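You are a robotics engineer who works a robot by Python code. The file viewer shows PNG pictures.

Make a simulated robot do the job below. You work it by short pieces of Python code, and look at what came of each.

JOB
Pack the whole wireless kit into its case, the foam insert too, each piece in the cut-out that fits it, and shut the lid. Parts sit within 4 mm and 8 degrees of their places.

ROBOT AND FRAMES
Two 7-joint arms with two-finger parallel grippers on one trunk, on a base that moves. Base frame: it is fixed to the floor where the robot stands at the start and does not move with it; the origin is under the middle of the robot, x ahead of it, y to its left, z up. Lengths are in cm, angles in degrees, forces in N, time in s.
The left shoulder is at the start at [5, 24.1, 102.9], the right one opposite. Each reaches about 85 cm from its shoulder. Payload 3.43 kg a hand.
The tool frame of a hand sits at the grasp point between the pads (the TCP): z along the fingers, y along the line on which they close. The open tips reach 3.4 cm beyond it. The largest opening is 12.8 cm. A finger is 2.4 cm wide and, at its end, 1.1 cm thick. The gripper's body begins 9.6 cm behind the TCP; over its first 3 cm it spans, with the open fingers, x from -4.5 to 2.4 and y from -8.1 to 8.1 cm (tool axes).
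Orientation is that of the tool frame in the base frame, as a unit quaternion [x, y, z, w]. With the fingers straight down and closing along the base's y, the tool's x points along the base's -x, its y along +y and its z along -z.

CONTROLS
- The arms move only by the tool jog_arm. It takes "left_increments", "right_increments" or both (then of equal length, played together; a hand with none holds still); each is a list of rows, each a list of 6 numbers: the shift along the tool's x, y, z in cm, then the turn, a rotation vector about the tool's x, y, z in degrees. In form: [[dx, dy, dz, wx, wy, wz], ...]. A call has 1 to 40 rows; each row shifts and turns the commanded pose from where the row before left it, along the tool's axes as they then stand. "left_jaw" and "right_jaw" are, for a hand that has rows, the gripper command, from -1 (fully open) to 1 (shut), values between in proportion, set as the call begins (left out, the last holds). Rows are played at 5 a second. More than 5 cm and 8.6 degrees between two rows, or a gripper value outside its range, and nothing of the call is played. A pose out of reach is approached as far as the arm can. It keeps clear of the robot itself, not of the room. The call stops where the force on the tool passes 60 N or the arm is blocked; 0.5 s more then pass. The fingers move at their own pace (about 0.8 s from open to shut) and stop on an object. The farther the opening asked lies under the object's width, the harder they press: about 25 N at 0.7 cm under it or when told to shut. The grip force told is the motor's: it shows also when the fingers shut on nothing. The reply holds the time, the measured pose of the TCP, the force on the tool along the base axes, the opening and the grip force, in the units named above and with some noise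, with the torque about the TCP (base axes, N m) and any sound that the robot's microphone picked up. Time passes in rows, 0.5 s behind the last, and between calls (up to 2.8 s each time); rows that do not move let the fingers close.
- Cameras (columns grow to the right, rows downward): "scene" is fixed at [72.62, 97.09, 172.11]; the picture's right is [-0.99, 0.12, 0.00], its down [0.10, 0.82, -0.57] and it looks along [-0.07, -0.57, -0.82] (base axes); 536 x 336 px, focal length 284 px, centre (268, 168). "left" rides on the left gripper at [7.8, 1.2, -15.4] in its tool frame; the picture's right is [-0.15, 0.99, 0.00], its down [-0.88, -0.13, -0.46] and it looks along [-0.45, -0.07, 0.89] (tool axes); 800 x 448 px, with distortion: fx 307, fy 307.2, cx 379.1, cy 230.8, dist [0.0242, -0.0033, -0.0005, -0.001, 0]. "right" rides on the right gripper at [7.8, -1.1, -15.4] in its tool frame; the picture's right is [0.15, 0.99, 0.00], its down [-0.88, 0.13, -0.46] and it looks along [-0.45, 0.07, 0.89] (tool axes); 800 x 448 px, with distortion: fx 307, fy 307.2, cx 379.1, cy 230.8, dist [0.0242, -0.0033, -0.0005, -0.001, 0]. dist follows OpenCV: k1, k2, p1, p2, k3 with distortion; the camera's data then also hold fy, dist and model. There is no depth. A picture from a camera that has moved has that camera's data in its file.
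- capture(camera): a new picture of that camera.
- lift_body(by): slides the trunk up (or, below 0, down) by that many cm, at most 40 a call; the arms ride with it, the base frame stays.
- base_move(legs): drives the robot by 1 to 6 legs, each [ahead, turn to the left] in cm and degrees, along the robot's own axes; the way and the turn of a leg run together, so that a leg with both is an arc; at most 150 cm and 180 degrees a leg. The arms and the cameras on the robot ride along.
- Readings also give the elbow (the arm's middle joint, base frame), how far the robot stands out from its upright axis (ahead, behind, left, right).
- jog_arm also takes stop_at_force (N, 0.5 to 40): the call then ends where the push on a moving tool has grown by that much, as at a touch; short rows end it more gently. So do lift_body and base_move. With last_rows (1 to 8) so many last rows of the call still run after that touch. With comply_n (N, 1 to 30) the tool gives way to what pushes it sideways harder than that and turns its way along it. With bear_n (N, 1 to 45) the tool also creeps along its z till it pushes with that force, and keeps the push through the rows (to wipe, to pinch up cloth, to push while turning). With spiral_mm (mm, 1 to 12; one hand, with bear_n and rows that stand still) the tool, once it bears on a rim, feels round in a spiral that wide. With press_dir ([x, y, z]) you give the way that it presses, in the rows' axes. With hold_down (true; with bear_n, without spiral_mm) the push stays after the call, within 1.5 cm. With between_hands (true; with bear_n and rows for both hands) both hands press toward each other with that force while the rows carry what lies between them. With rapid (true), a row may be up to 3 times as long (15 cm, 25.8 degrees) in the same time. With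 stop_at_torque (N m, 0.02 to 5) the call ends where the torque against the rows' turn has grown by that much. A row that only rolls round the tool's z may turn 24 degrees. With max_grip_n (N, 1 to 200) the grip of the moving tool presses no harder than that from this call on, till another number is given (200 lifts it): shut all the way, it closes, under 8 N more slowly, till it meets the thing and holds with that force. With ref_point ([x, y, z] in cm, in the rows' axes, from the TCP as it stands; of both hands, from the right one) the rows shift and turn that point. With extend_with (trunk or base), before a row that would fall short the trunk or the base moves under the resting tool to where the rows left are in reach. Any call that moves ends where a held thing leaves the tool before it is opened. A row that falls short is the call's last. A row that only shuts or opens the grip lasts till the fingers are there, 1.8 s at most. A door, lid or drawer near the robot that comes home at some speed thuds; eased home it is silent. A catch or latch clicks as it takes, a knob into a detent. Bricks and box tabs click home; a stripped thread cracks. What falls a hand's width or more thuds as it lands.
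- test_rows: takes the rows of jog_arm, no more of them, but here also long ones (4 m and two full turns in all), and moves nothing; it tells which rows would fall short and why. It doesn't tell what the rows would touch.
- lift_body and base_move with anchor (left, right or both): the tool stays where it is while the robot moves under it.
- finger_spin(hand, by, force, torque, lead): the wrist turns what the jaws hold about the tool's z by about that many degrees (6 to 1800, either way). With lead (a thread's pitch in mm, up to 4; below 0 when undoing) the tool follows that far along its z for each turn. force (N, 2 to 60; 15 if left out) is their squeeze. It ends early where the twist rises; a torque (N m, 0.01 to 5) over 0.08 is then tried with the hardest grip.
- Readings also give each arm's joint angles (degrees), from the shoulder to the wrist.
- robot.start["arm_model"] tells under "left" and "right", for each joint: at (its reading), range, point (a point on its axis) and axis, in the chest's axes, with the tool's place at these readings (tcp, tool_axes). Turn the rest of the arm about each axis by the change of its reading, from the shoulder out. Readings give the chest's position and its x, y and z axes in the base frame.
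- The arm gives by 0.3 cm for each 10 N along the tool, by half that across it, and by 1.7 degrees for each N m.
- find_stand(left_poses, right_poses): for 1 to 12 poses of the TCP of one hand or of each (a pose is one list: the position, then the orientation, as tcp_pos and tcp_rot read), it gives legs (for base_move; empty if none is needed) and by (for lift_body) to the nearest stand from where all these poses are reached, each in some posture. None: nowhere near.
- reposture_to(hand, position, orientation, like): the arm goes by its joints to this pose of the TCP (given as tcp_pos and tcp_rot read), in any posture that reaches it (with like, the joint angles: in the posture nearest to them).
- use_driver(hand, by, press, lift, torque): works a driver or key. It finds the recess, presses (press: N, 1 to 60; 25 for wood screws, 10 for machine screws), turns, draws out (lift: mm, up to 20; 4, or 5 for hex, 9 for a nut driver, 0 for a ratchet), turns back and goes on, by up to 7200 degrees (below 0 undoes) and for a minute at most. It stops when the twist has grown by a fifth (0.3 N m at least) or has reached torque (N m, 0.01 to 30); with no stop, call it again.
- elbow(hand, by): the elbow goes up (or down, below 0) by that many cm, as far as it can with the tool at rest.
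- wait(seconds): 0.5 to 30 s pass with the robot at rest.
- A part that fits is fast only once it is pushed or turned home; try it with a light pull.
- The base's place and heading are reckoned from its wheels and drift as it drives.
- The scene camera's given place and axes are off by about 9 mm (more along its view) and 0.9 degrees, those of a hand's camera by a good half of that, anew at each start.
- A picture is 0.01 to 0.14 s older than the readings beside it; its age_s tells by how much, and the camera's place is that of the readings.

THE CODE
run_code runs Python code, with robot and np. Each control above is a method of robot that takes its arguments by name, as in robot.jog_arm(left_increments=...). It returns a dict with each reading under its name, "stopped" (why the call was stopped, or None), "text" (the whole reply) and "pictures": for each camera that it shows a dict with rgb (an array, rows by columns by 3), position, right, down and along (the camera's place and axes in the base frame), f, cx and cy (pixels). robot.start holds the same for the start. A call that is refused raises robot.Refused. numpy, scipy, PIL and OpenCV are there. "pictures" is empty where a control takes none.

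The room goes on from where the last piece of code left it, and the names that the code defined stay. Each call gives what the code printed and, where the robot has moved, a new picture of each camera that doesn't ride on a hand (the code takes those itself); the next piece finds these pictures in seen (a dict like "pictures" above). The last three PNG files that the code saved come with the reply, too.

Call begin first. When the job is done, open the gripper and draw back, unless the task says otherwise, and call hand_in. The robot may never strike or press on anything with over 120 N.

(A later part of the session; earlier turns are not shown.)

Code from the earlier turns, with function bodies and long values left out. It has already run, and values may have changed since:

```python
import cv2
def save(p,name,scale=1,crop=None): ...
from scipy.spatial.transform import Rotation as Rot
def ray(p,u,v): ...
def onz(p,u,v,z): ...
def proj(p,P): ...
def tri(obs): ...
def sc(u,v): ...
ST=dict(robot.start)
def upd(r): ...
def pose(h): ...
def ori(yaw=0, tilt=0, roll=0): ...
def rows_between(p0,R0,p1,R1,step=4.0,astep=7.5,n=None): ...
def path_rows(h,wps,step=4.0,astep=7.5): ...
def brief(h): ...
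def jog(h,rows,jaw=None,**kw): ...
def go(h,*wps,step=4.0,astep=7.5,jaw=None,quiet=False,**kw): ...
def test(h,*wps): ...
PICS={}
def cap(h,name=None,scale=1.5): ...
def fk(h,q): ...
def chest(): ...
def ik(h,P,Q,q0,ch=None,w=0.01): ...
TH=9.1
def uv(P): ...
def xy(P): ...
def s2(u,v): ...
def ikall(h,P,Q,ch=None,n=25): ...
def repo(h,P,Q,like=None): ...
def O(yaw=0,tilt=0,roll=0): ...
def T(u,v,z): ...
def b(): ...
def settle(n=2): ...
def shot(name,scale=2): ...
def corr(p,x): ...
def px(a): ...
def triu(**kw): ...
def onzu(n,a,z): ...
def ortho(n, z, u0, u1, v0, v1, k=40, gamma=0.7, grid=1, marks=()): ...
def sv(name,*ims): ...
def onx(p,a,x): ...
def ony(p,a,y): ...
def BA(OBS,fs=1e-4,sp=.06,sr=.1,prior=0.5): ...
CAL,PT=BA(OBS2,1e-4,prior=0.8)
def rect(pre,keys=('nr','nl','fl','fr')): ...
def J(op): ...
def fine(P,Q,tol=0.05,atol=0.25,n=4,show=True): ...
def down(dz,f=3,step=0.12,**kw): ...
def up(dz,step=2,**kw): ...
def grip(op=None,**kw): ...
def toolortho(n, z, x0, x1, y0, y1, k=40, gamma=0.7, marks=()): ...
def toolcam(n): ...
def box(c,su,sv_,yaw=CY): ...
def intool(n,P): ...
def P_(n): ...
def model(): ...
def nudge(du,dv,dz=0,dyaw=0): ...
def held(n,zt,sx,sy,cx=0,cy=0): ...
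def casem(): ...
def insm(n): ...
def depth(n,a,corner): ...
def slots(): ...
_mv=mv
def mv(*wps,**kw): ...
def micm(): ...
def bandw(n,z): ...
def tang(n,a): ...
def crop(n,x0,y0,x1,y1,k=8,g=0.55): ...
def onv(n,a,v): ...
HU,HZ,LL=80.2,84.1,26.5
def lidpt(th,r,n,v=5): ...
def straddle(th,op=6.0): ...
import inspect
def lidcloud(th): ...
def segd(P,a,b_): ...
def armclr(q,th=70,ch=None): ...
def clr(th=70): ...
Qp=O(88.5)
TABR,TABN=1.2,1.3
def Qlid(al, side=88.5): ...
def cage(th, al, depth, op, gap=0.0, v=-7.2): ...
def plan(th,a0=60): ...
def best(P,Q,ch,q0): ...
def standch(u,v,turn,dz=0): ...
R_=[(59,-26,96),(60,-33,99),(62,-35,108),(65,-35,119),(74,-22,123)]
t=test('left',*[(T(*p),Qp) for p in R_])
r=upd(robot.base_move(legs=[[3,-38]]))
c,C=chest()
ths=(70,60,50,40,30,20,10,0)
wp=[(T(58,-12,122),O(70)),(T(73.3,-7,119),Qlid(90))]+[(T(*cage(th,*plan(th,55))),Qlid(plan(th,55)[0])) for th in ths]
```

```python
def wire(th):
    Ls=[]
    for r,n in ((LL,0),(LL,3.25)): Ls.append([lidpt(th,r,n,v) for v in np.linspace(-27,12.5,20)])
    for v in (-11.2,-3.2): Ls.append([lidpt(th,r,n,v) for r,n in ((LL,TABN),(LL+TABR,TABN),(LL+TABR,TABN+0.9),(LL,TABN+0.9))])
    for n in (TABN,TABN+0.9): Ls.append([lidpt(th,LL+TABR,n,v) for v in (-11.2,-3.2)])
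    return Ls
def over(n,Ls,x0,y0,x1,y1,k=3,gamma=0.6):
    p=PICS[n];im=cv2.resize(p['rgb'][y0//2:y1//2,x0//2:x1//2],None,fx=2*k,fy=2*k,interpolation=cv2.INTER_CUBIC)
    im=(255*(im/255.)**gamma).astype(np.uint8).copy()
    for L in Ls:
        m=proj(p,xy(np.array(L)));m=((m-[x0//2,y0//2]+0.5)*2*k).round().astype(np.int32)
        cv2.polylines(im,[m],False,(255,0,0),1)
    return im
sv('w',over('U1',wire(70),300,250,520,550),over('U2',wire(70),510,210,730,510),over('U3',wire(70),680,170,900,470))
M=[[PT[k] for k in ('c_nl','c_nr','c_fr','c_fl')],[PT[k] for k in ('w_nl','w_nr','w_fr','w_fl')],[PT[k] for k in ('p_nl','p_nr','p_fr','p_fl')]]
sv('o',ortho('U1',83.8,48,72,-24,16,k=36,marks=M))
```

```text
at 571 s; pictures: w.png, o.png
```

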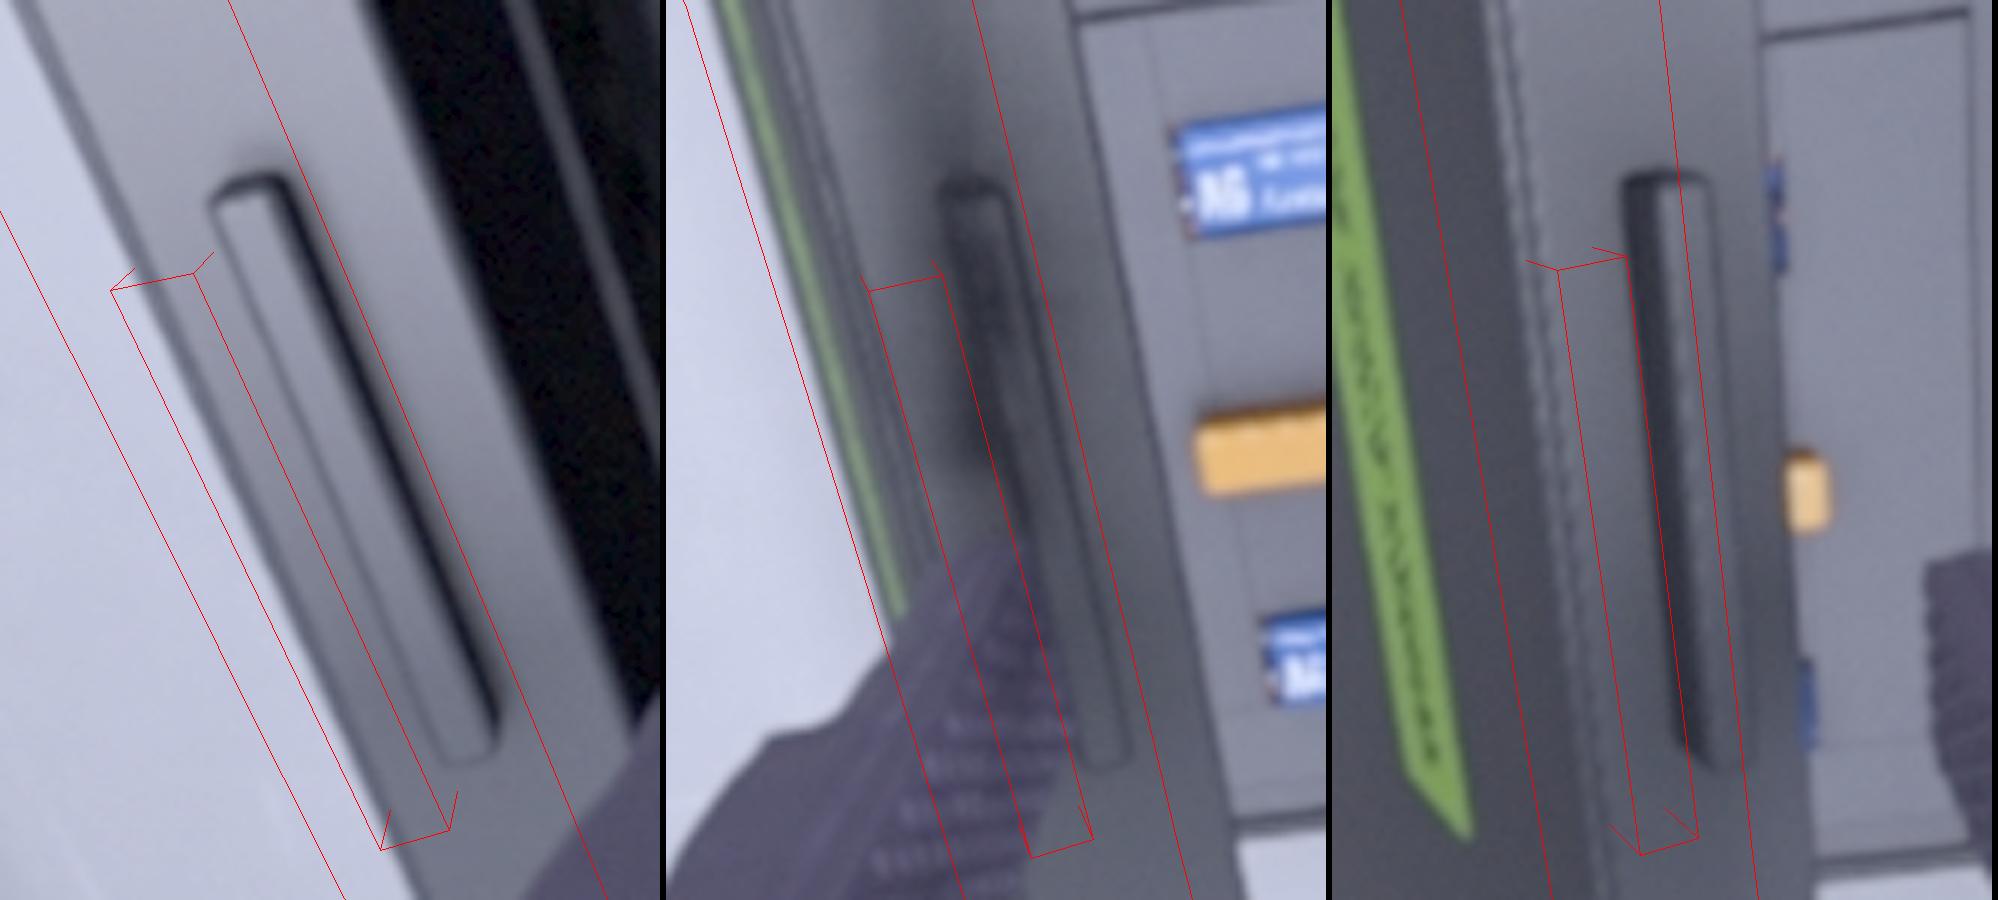

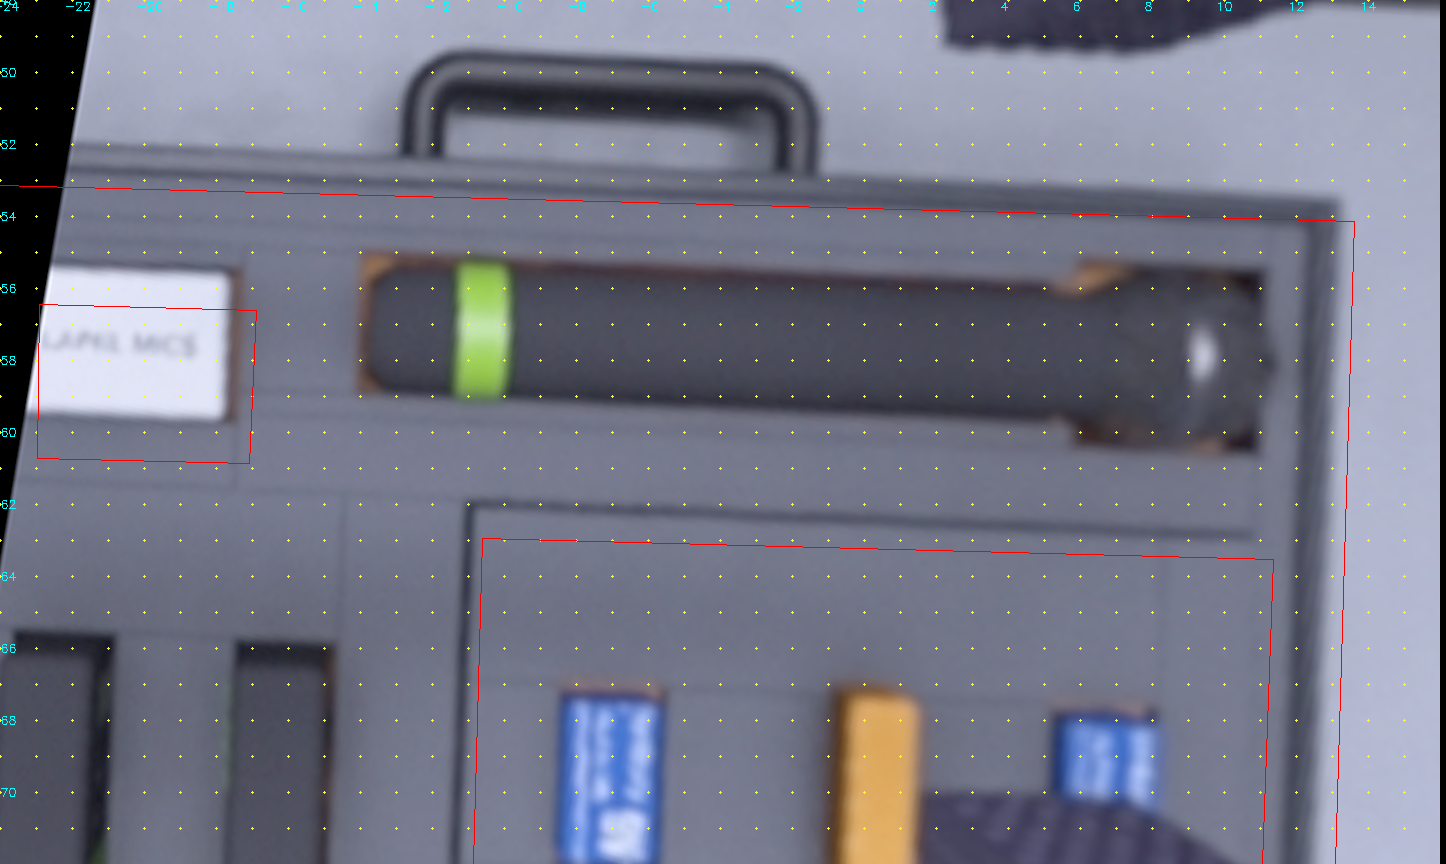

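```python
print(triu(U1=(370.3,318.3),U2=(602.3,276.7),U3=(789.3,232.3)))
print(triu(U1=(387.3,315),U2=(621.3,274),U3=(806,230)))
CY=-2.5;HU=79.47;Rc=Rot.from_euler('z',CY,degrees=True)
def wire(th):
    Ls=[]
    for r,n in ((LL,0),(LL,3.25)): Ls.append([lidpt(th,r,n,v) for v in np.linspace(-27.5,12.5,20)])
    for v in (-12.3,-4.3): Ls.append([lidpt(th,r,n,v) for r,n in ((LL,TABN),(LL+TABR,TABN),(LL+TABR,TABN+0.8),(LL,TABN+0.8))])
    for n in (TABN,TABN+0.8): Ls.append([lidpt(th,LL+TABR,n,v) for v in (-12.3,-4.3)])
    return Ls
th0=69.3
print(lidpt(th0,LL+TABR,TABN,-12.3),lidpt(th0,LL+TABR,TABN+.8,-12.3),lidpt(0,LL,0,-8.3))
sv('w',over('U1',wire(th0),300,250,520,550),over('U2',wire(th0),510,210,730,510),over('U3',wire(th0),680,170,900,470))
```

```text
(array([ 71.05, -11.43, 110.3 ]), [0.1, 0.13, 0.06])
(array([ 70.4 , -11.42, 110.26]), [0.07, 0.08, 0.03])
[ 70.15 -11.91 110.47] [ 70.9  -11.94 110.75] [52.42 -7.13 84.1 ]
at 571 s; pictures: w.png
```

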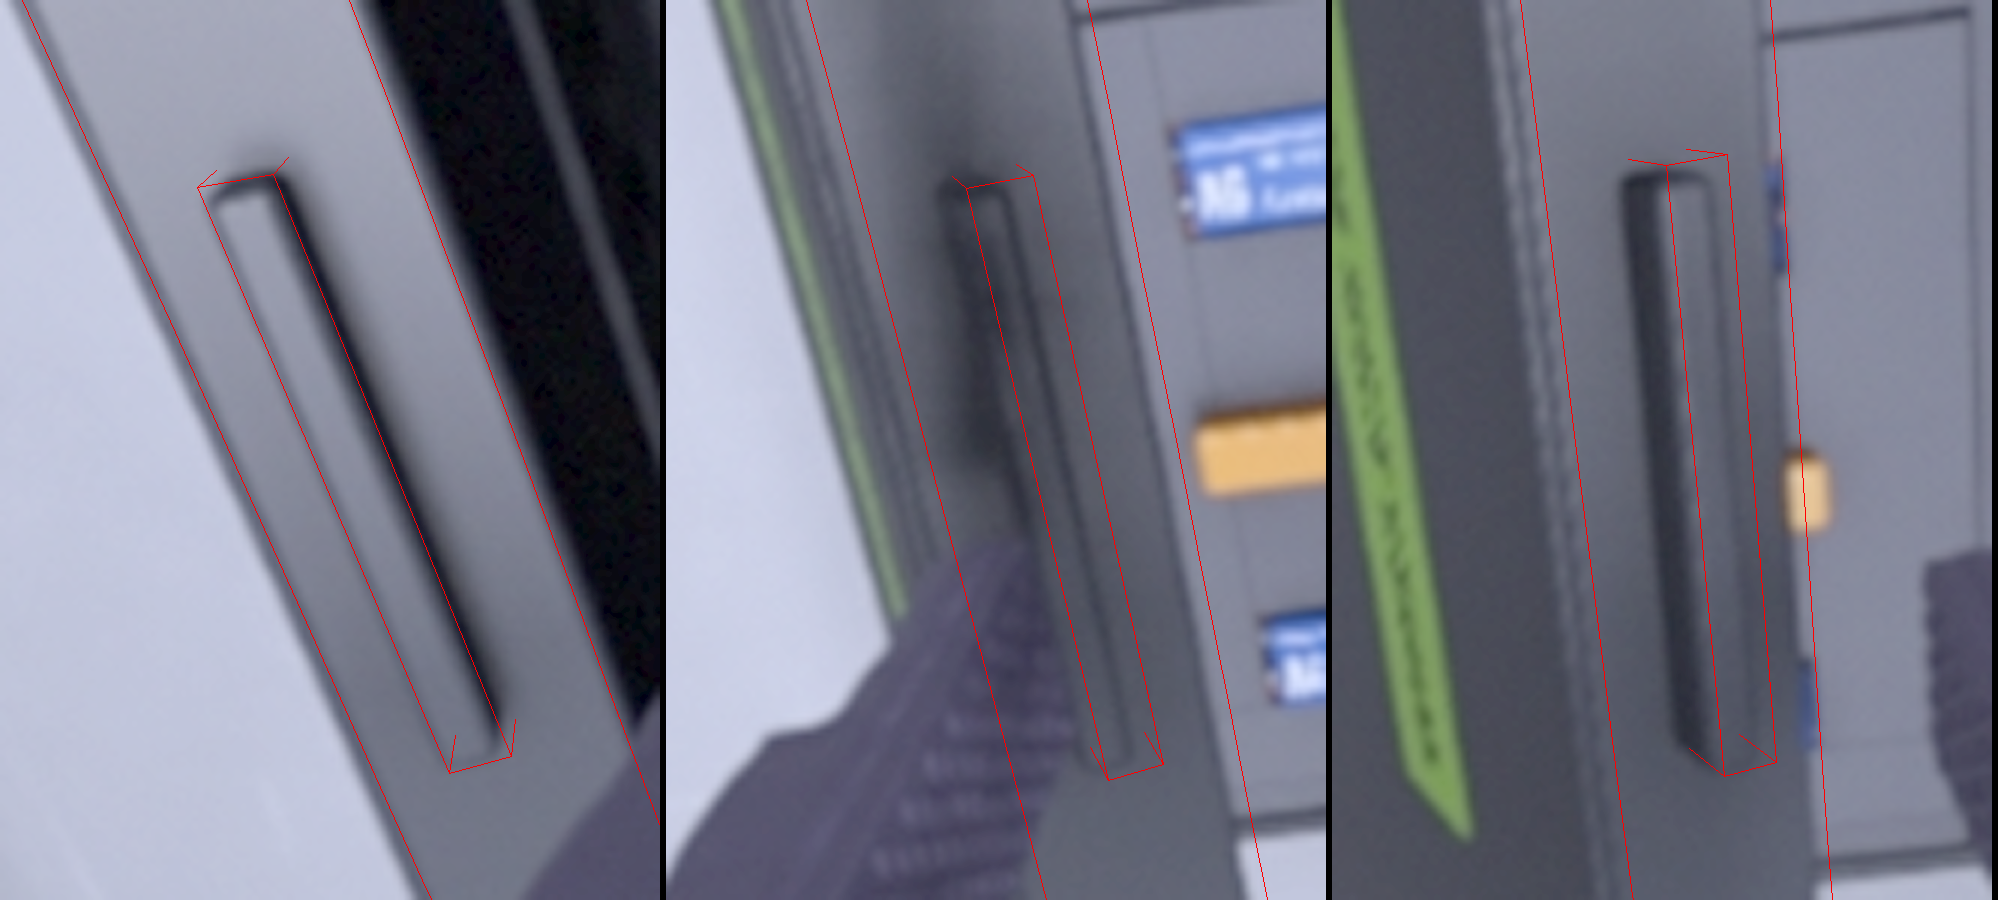

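```python
LL=26.3;VT=-8.1
def QL(al): return Qlid(al,87.5)
def wpl(th,play=0.7):
    al,dp,op=plan(th,55);be=np.radians(al-th)
    op=op+(play-0.6)/np.cos(be)
    return cage(th,al,dp,op,v=VT),QL(al),op
P0=cage(69.7,90,2.5,7.0,gap=1.2,v=VT)
mv((P0+[0,0,5],QL(90)),step=1.5,jaw=J(7.0))
mv((P0,QL(90)),step=0.6,stop_at_force=4)
P1=cage(69.7,90,2.5,5.3,gap=0.45,v=VT)
mv((P1,QL(90)),step=0.3,stop_at_force=6);grip(5.3)
shot('V70')
def stepto(th,**kw):
    P,Q,op=wpl(th,**kw)
    r=mv((P,Q),step=0.4,astep=1.0,jaw=J(op),stop_at_force=8)
    r2=upd(robot.wait(seconds=1.0));print(th,'meanF',np.round(uv(np.array(ST['left_mean force'])),2),[l for l in (r['text']+r2['text']).split('\n') if 'sound' in l or 'hear' in l])
    return r
for th in (65,60,55):
    r=stepto(th)
    if r['stopped']:break
shot('V55')
sv('w',over('V70',wire(69.7),560,180,960,640,k=2),over('V55',wire(55),560,180,960,640,k=2))
```

```text
t 571.7 uvz [ 72.03  -7.96 114.96] yaw 87.9 z [0.0, 0.0] F [ 0.4 -0.2  1. ] M [0.01 0.01 0.  ] op 7.0 g 0.1 q [142, 42, 71, 69, -131, -86, 102] el [ 44.   1. 139.] 
t 574.0 uvz [ 72.3   -7.75 110.2 ] yaw 87.2 z [0.0, 0.003] F [0.5 0.4 0.1] M [-0.01  0.05  0.02] op 7.0 g 0.1 q [139, 44, 76, 74, -130, -80, 100] el [ 43.  -0. 138.] 
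t 574.9 uvz [ 71.82  -7.72 110.25] yaw 87.2 z [0.0, 0.0] F [-0.9  0.1 -0.8] M [ 0.02 -0.03  0.01] op 7.0 g 0.0 q [139, 43, 76, 75, -129, -79, 99] el [ 43.   0. 138.] 
t 576.1 uvz [ 71.81  -7.72 110.25] yaw 87.2 z [0.0, 0.0] F [ 0.6  0.8 -0.1] M [-0.04  0.01  0.  ] op 5.27 g 0.1 q [139, 43, 76, 75, -129, -79, 99] el [ 43.   0. 138.] 
t 578.1 uvz [ 70.4   -7.89 109.17] yaw 87.7 z [0.041, -0.003] F [-1.4 -0.6  0.9] M [ 0.01 -0.01 -0.04] op 5.3 g 0.3 q [136, 39, 79, 81, -128, -75, 99] el [ 41.  -0. 138.] 
65 meanF [-0.75 -0.53 -0.28] []
t 580.7 uvz [ 68.21  -7.64 108.33] yaw 87.4 z [0.086, -0.005] F [-1.  -0.3 -0.2] M [ 0.01 -0.02  0.05] op 5.53 g 0.1 q [134, 34, 82, 89, -128, -69, 98] el [ 38.  -1. 139.] 
60 meanF [-0.96 -0.31 -0.64] []
t 583.2 uvz [ 66.38  -7.56 107.58] yaw 87.5 z [0.132, -0.003] F [-1.6  0.8  0.8] M [0.   0.02 0.04] op 5.68 g 0.7 q [131, 29, 85, 95, -126, -65, 98] el [ 35.  -1. 139.] 
55 meanF [-1.62  0.52  0.06] []
at 585 s; pictures: scene, V70.png, V55.png, w.png
```

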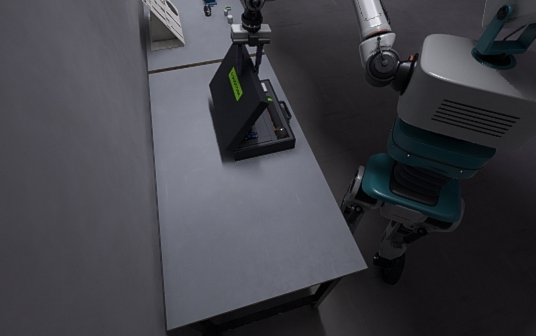

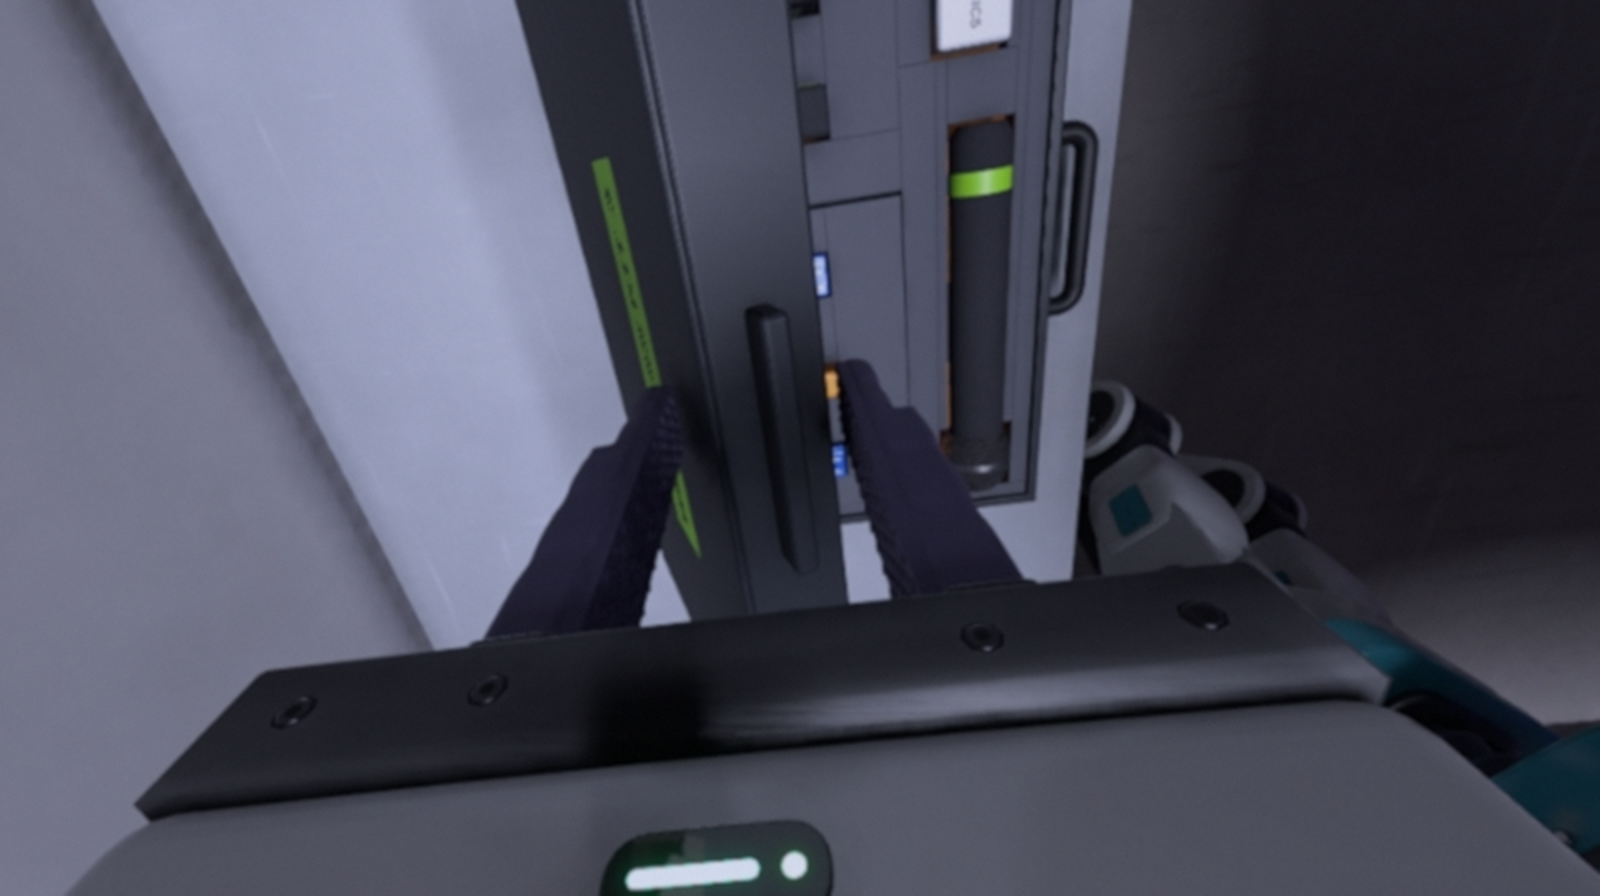

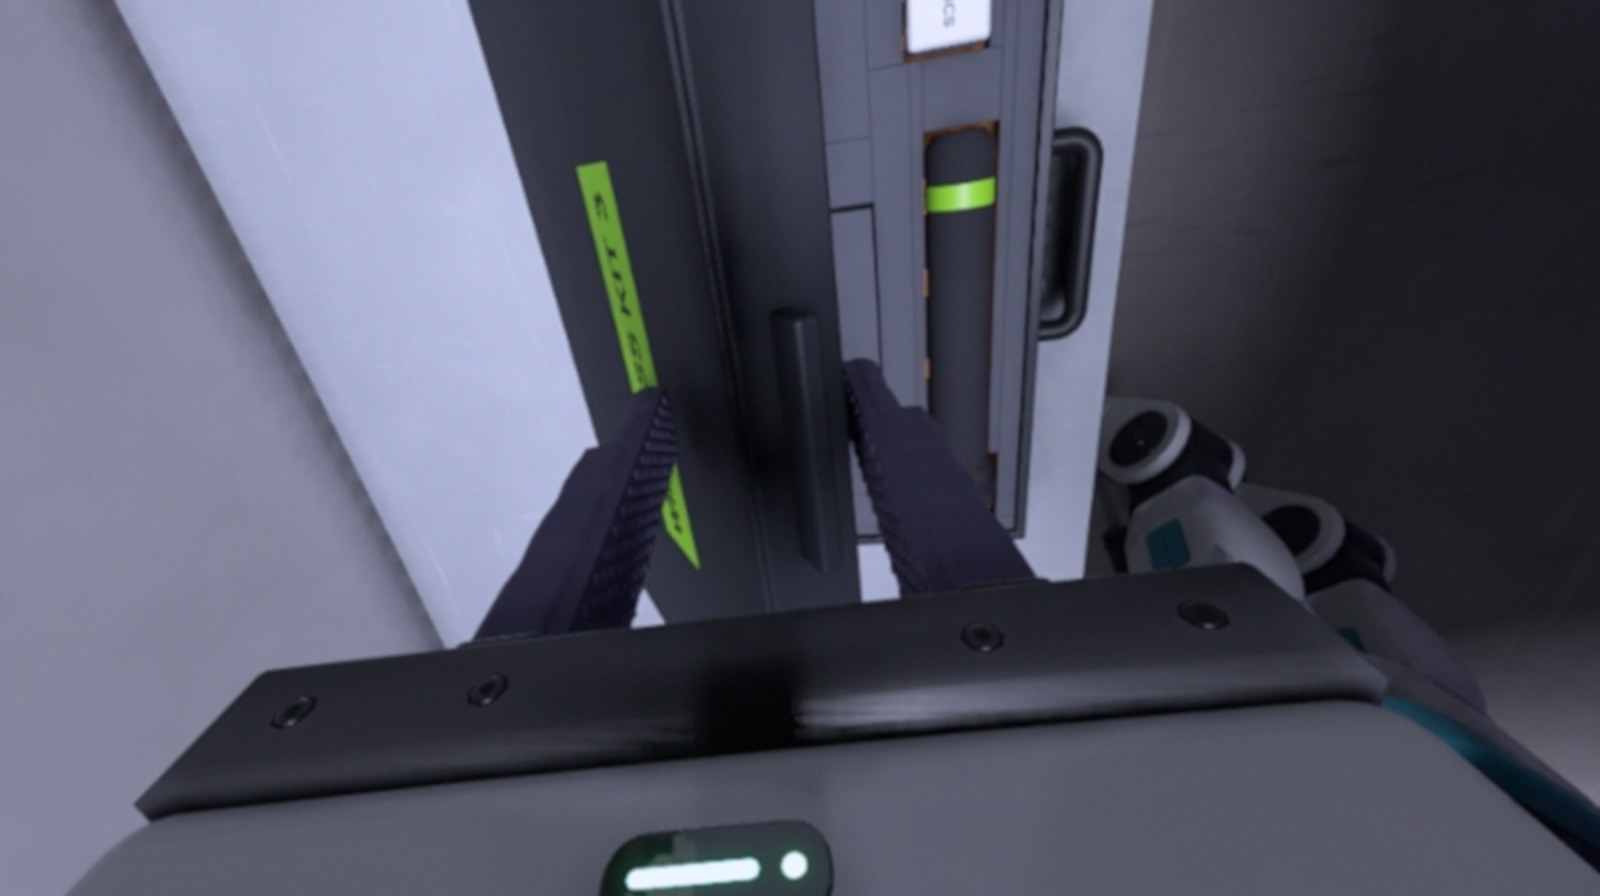

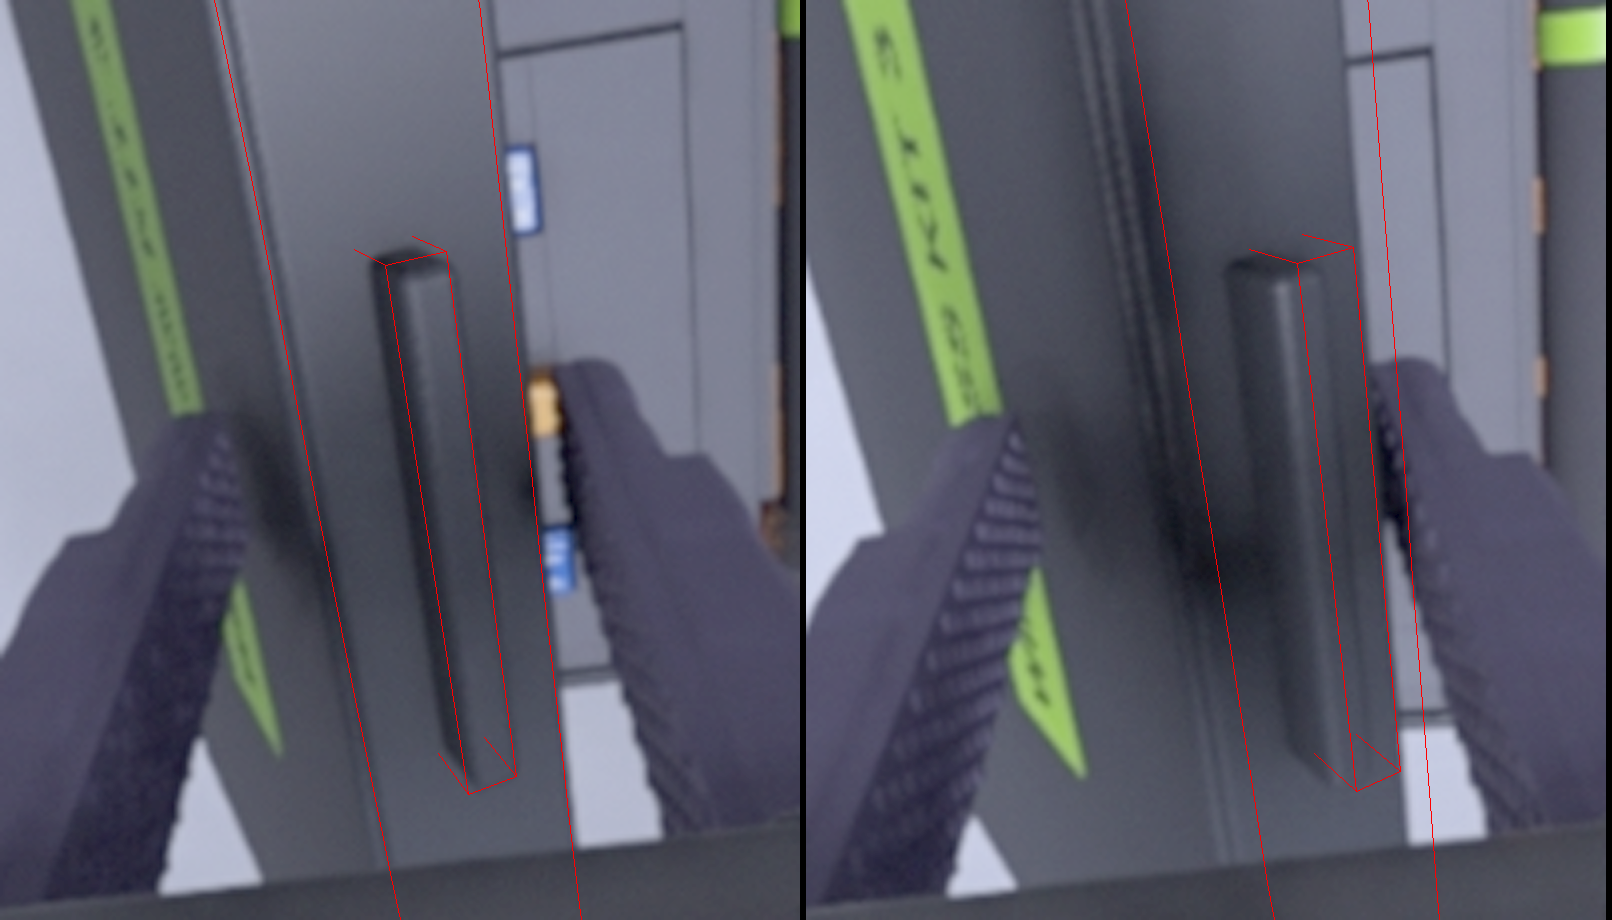

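```python
for th in (50,45,40):
    r=stepto(th)
    if r['stopped']:break
shot('V40')
if not r['stopped']:
  for th in (35,30,25):
    r=stepto(th)
    if r['stopped']:break
shot('V25')
print(wpl(25)[0],wpl(40)[0])
sv('w',over('V40',wire(40),560,180,960,640,k=2),over('V25',wire(25),560,180,960,640,k=2))
```

```text
t 586.4 uvz [ 64.73  -7.5  106.15] yaw 87.8 z [0.176, -0.01] F [-1.5  0.3 -1.5] M [ 0.04  0.02 -0.01] op 5.95 g 1.2 q [129, 25, 88, 101, -124, -60, 98] el [ 33.  -1. 139.] 
50 meanF [-1.52  0.84 -0.99] []
t 589.3 uvz [ 62.76  -7.4  104.92] yaw 87.5 z [0.218, -0.007] F [-1.9  0.6  0.9] M [0.03 0.11 0.04] op 6.18 g 1.1 q [126, 21, 91, 106, -122, -56, 98] el [ 30.  -1. 138.] 
45 meanF [-3.02 -0.25  0.82] []
t 592.0 uvz [ 61.56  -7.38 103.31] yaw 87.3 z [0.262, -0.017] F [-2.6 -0.1 -0.3] M [0.03 0.05 0.04] op 6.39 g 1.2 q [124, 19, 94, 110, -119, -51, 98] el [ 29.  -1. 138.] 
40 meanF [-2.45  0.56 -0.32] []
STOPPED stopped in row 6 (left hand): the force on the tool changed by as much as was asked; the commanded pose now lies on the row's line, as far along as the tool got
t 595.6 uvz [ 59.82  -7.34 101.83] yaw 87.7 z [0.295, -0.017] F [-3.1  0.4  0.2] M [0.03 0.13 0.07] op 6.57 g 1.7 q [121, 15, 98, 114, -116, -47, 98] el [ 26.  -0. 137.] stopped in row 6 (left hand): the force on the tool changed by as much as was asked; the commanded pose now lies on the row's line, as far along as the tool got
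35 meanF [-4.36 -0.48  0.46] []
[57.45 -7.15 98.5 ] [ 61.43  -7.32 103.37]
at 597 s; pictures: scene, V40.png, V25.png, w.png
```

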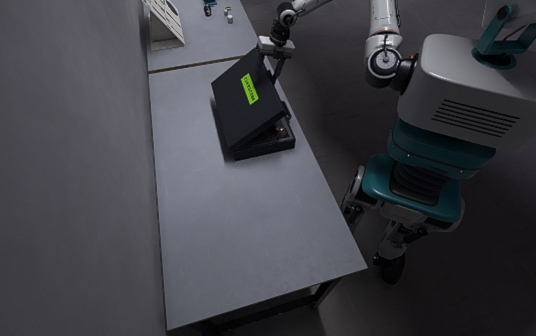

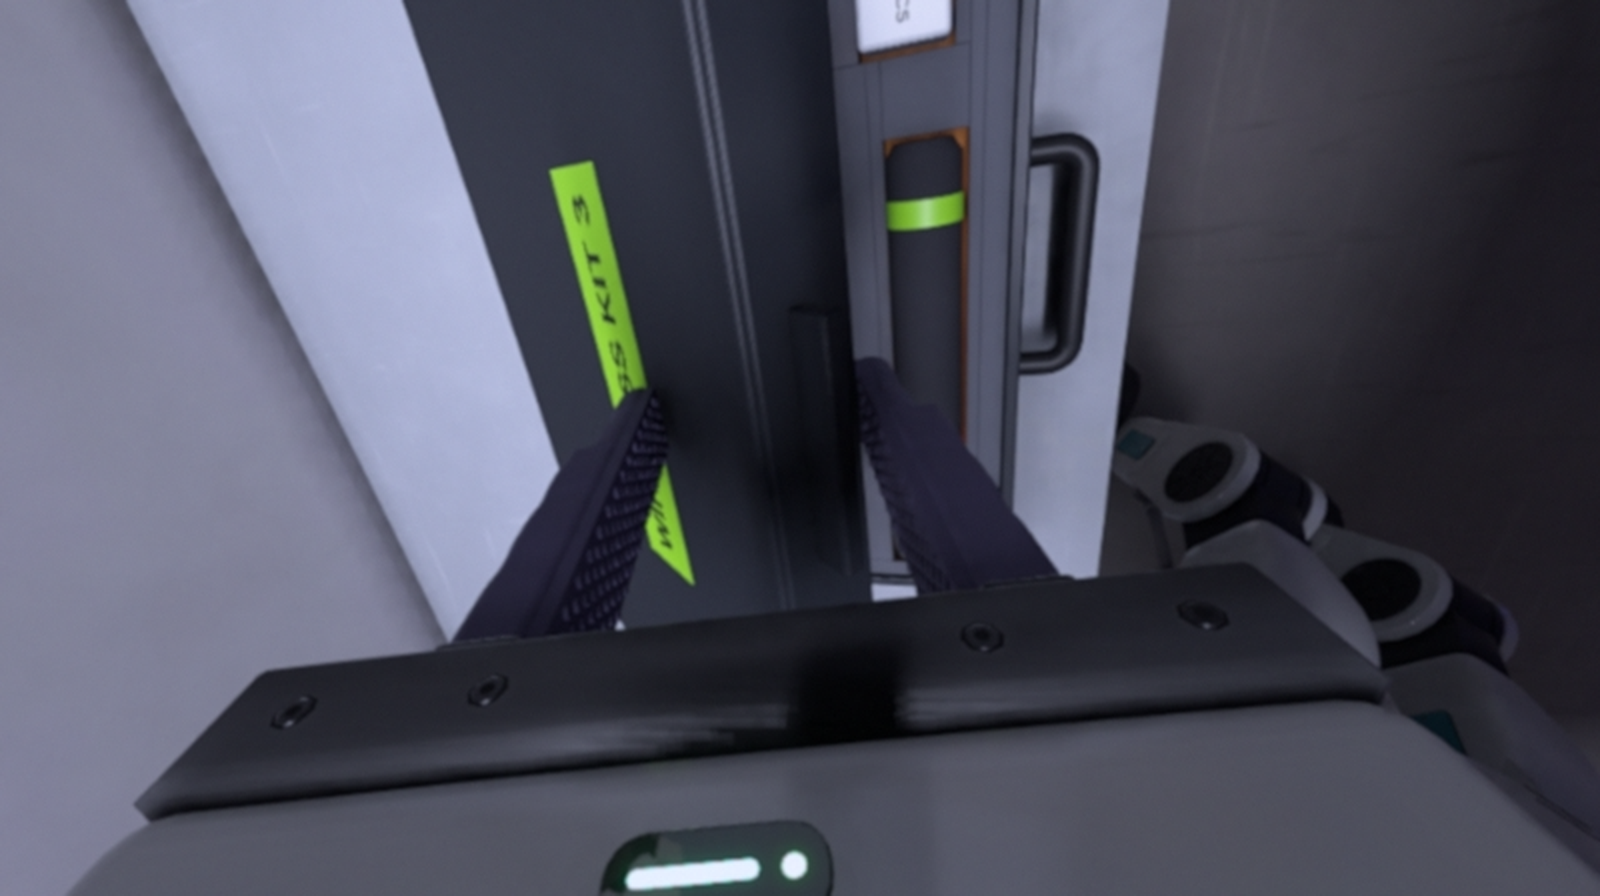

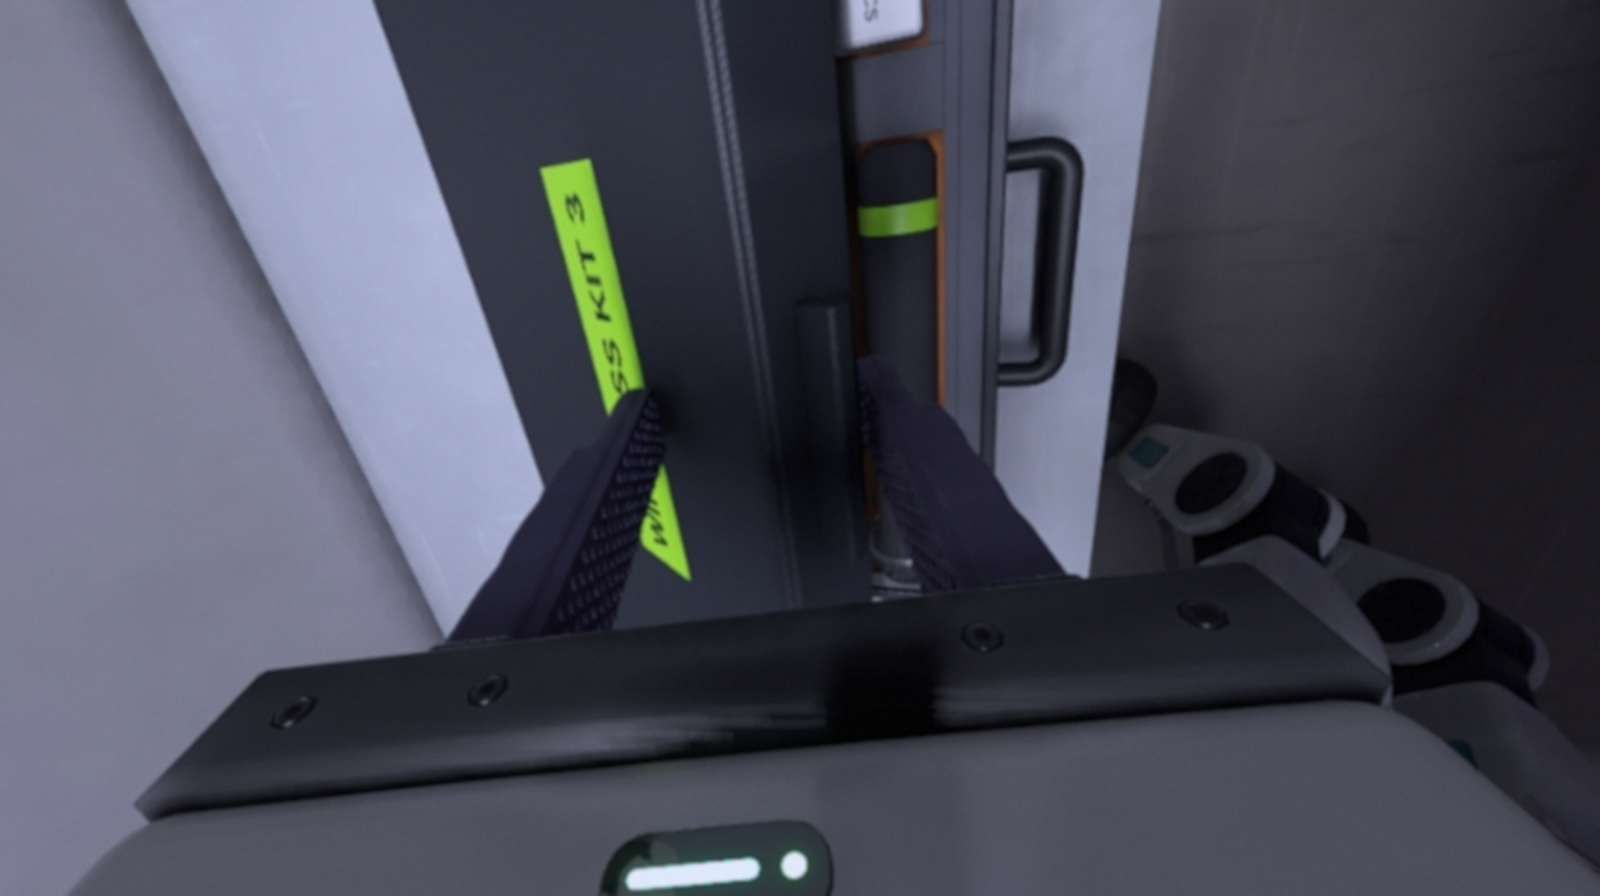

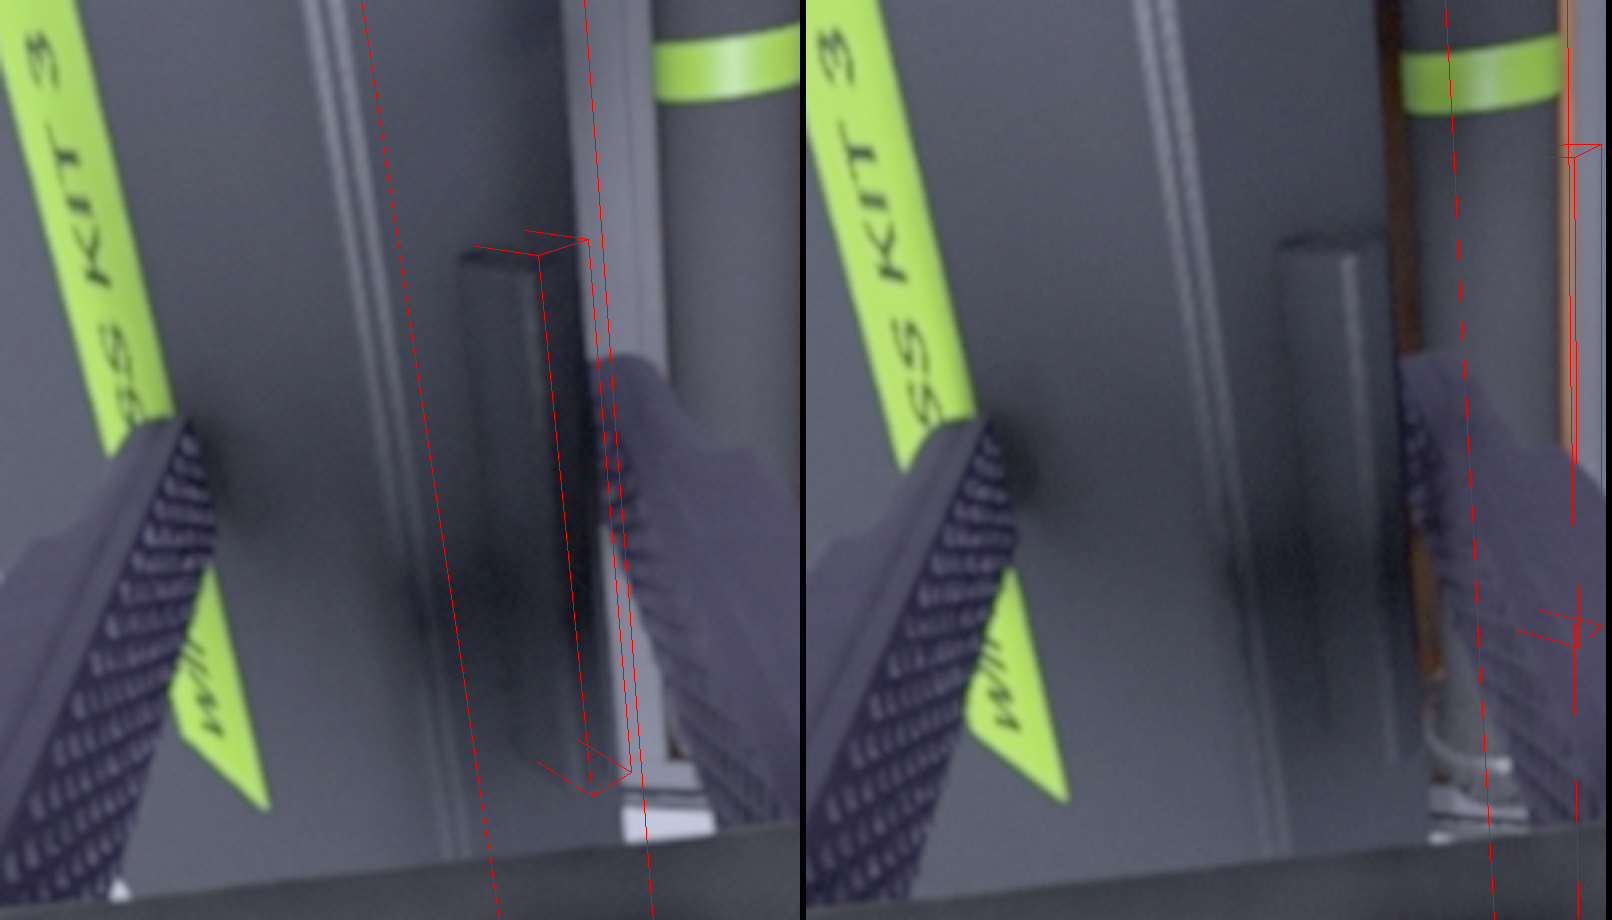

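```python
def casel():
    return [[lidpt(0,LL,0,v)-[0,0,0.2] for v in np.linspace(-27.5,12.5,20)]]
sv('o',*[ortho(n,83.8,48,62,-20,2,k=40,marks=casel()) for n in ('V70','V25')])
sv('w',over('V25',wire(35)+casel(),560,100,1160,640,k=2,gamma=0.5))
t,R=pose('left')
for th in (34,35,36,37): print(th,R.inv().apply(T(*lidpt(th,LL,0,VT))-t).round(2),R.inv().apply(T(*lidpt(th,LL+TABR,TABN,VT))-t).round(2))
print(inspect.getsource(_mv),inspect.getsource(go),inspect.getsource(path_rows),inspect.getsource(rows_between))
```

```text
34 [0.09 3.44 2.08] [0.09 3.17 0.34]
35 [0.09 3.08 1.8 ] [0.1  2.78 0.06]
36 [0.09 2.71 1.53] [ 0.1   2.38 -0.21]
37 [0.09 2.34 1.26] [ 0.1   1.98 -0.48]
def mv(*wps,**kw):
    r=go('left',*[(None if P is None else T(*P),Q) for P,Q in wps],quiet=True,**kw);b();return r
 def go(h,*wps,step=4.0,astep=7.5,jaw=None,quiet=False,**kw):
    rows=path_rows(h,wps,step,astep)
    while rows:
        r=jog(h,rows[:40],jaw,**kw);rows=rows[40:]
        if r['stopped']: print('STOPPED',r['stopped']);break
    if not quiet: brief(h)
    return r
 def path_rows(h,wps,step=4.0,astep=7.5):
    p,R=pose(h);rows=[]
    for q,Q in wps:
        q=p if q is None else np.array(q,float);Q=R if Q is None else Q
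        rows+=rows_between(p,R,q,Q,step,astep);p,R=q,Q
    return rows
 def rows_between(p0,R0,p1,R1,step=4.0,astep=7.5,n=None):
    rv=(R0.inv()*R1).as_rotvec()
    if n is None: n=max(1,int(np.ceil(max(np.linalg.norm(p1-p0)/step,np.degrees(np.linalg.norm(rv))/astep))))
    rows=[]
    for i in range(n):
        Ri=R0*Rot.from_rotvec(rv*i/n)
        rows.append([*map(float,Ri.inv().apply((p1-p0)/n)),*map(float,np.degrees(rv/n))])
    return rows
at 597 s; pictures: o.png, w.png
```

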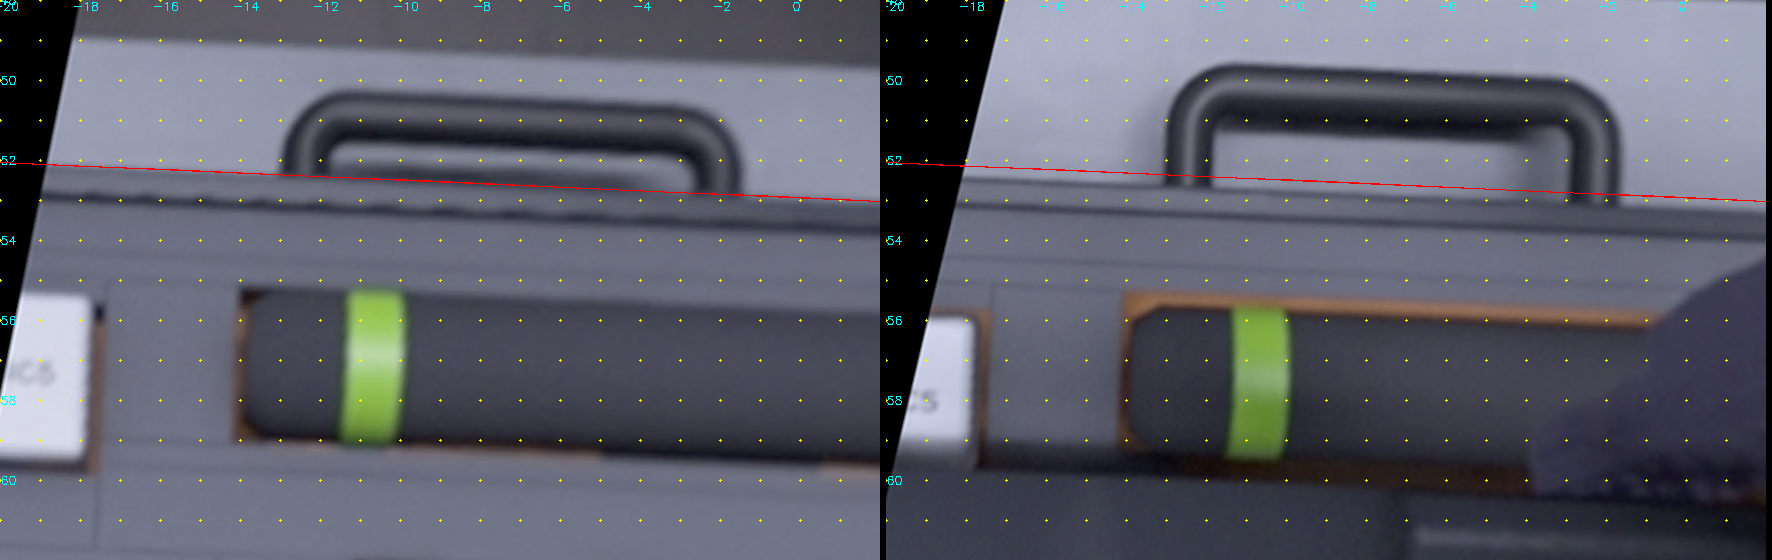

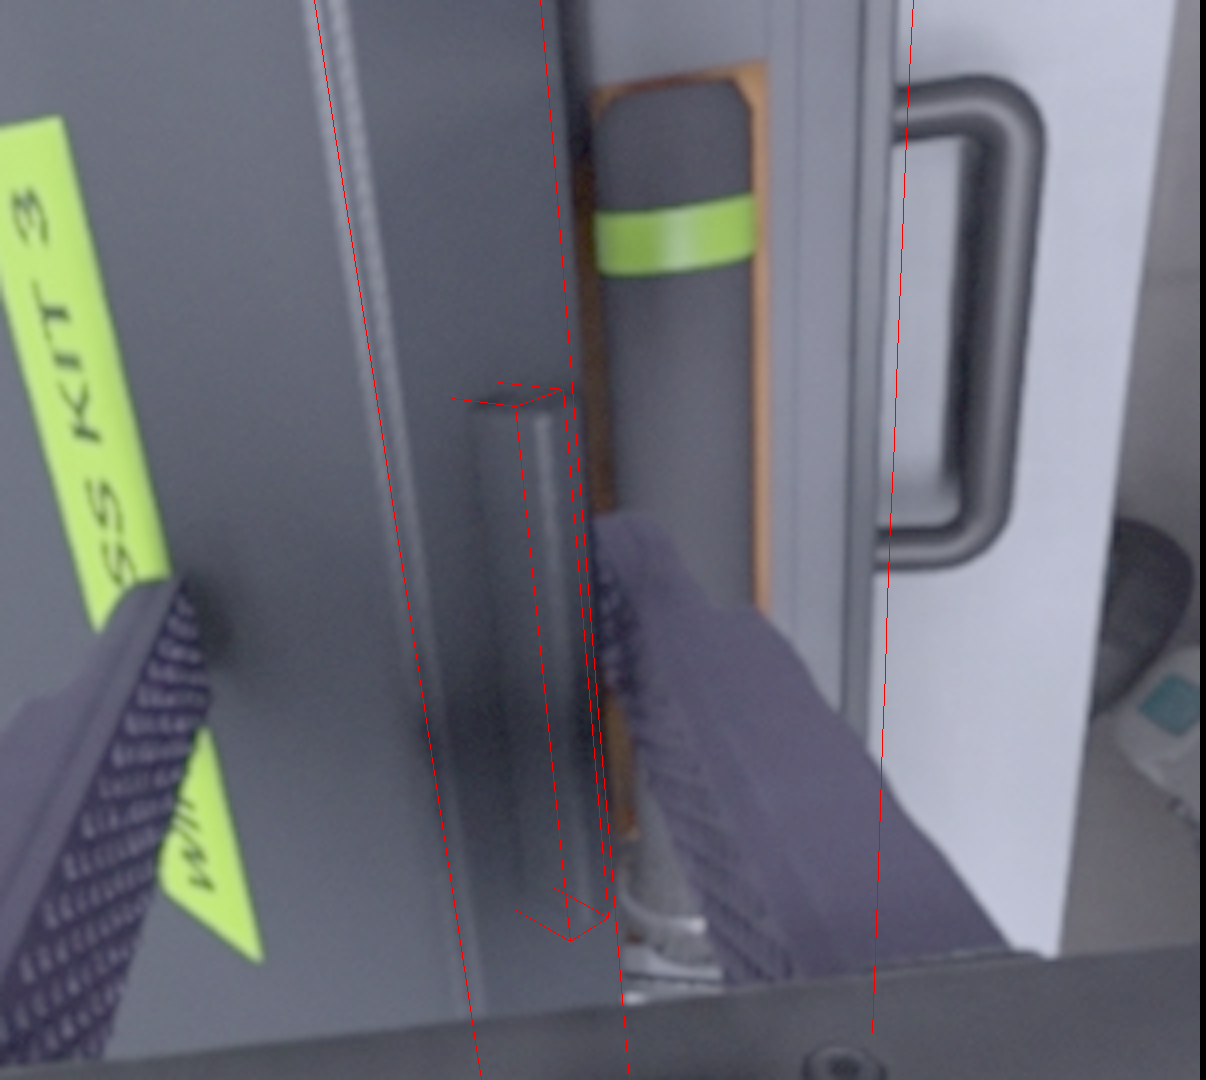

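```python
HU=79.75;OP=7.6
def pl2(th):
    al=np.interp(th,[0,6,15,34],[48,51,55,72.5]);dp=np.interp(th,[0,5,10,15,34],[-0.65,-0.55,0.3,0.9,1.5])
    return cage(th,al,dp,OP,v=VT),QL(al)
print(test('left',*[(T(*pl2(th)[0]),pl2(th)[1]) for th in (30,25,20,15,10,5,0,-2)]))
# widen the jaws without moving the lower finger much
print(pl2(34)[0],uv(pose('left')[0]))
```

```text
every row is in reach
[ 60.33  -7.26 102.14] [ 59.77  -7.15 101.83]
at 597 s; pictures: scene
```

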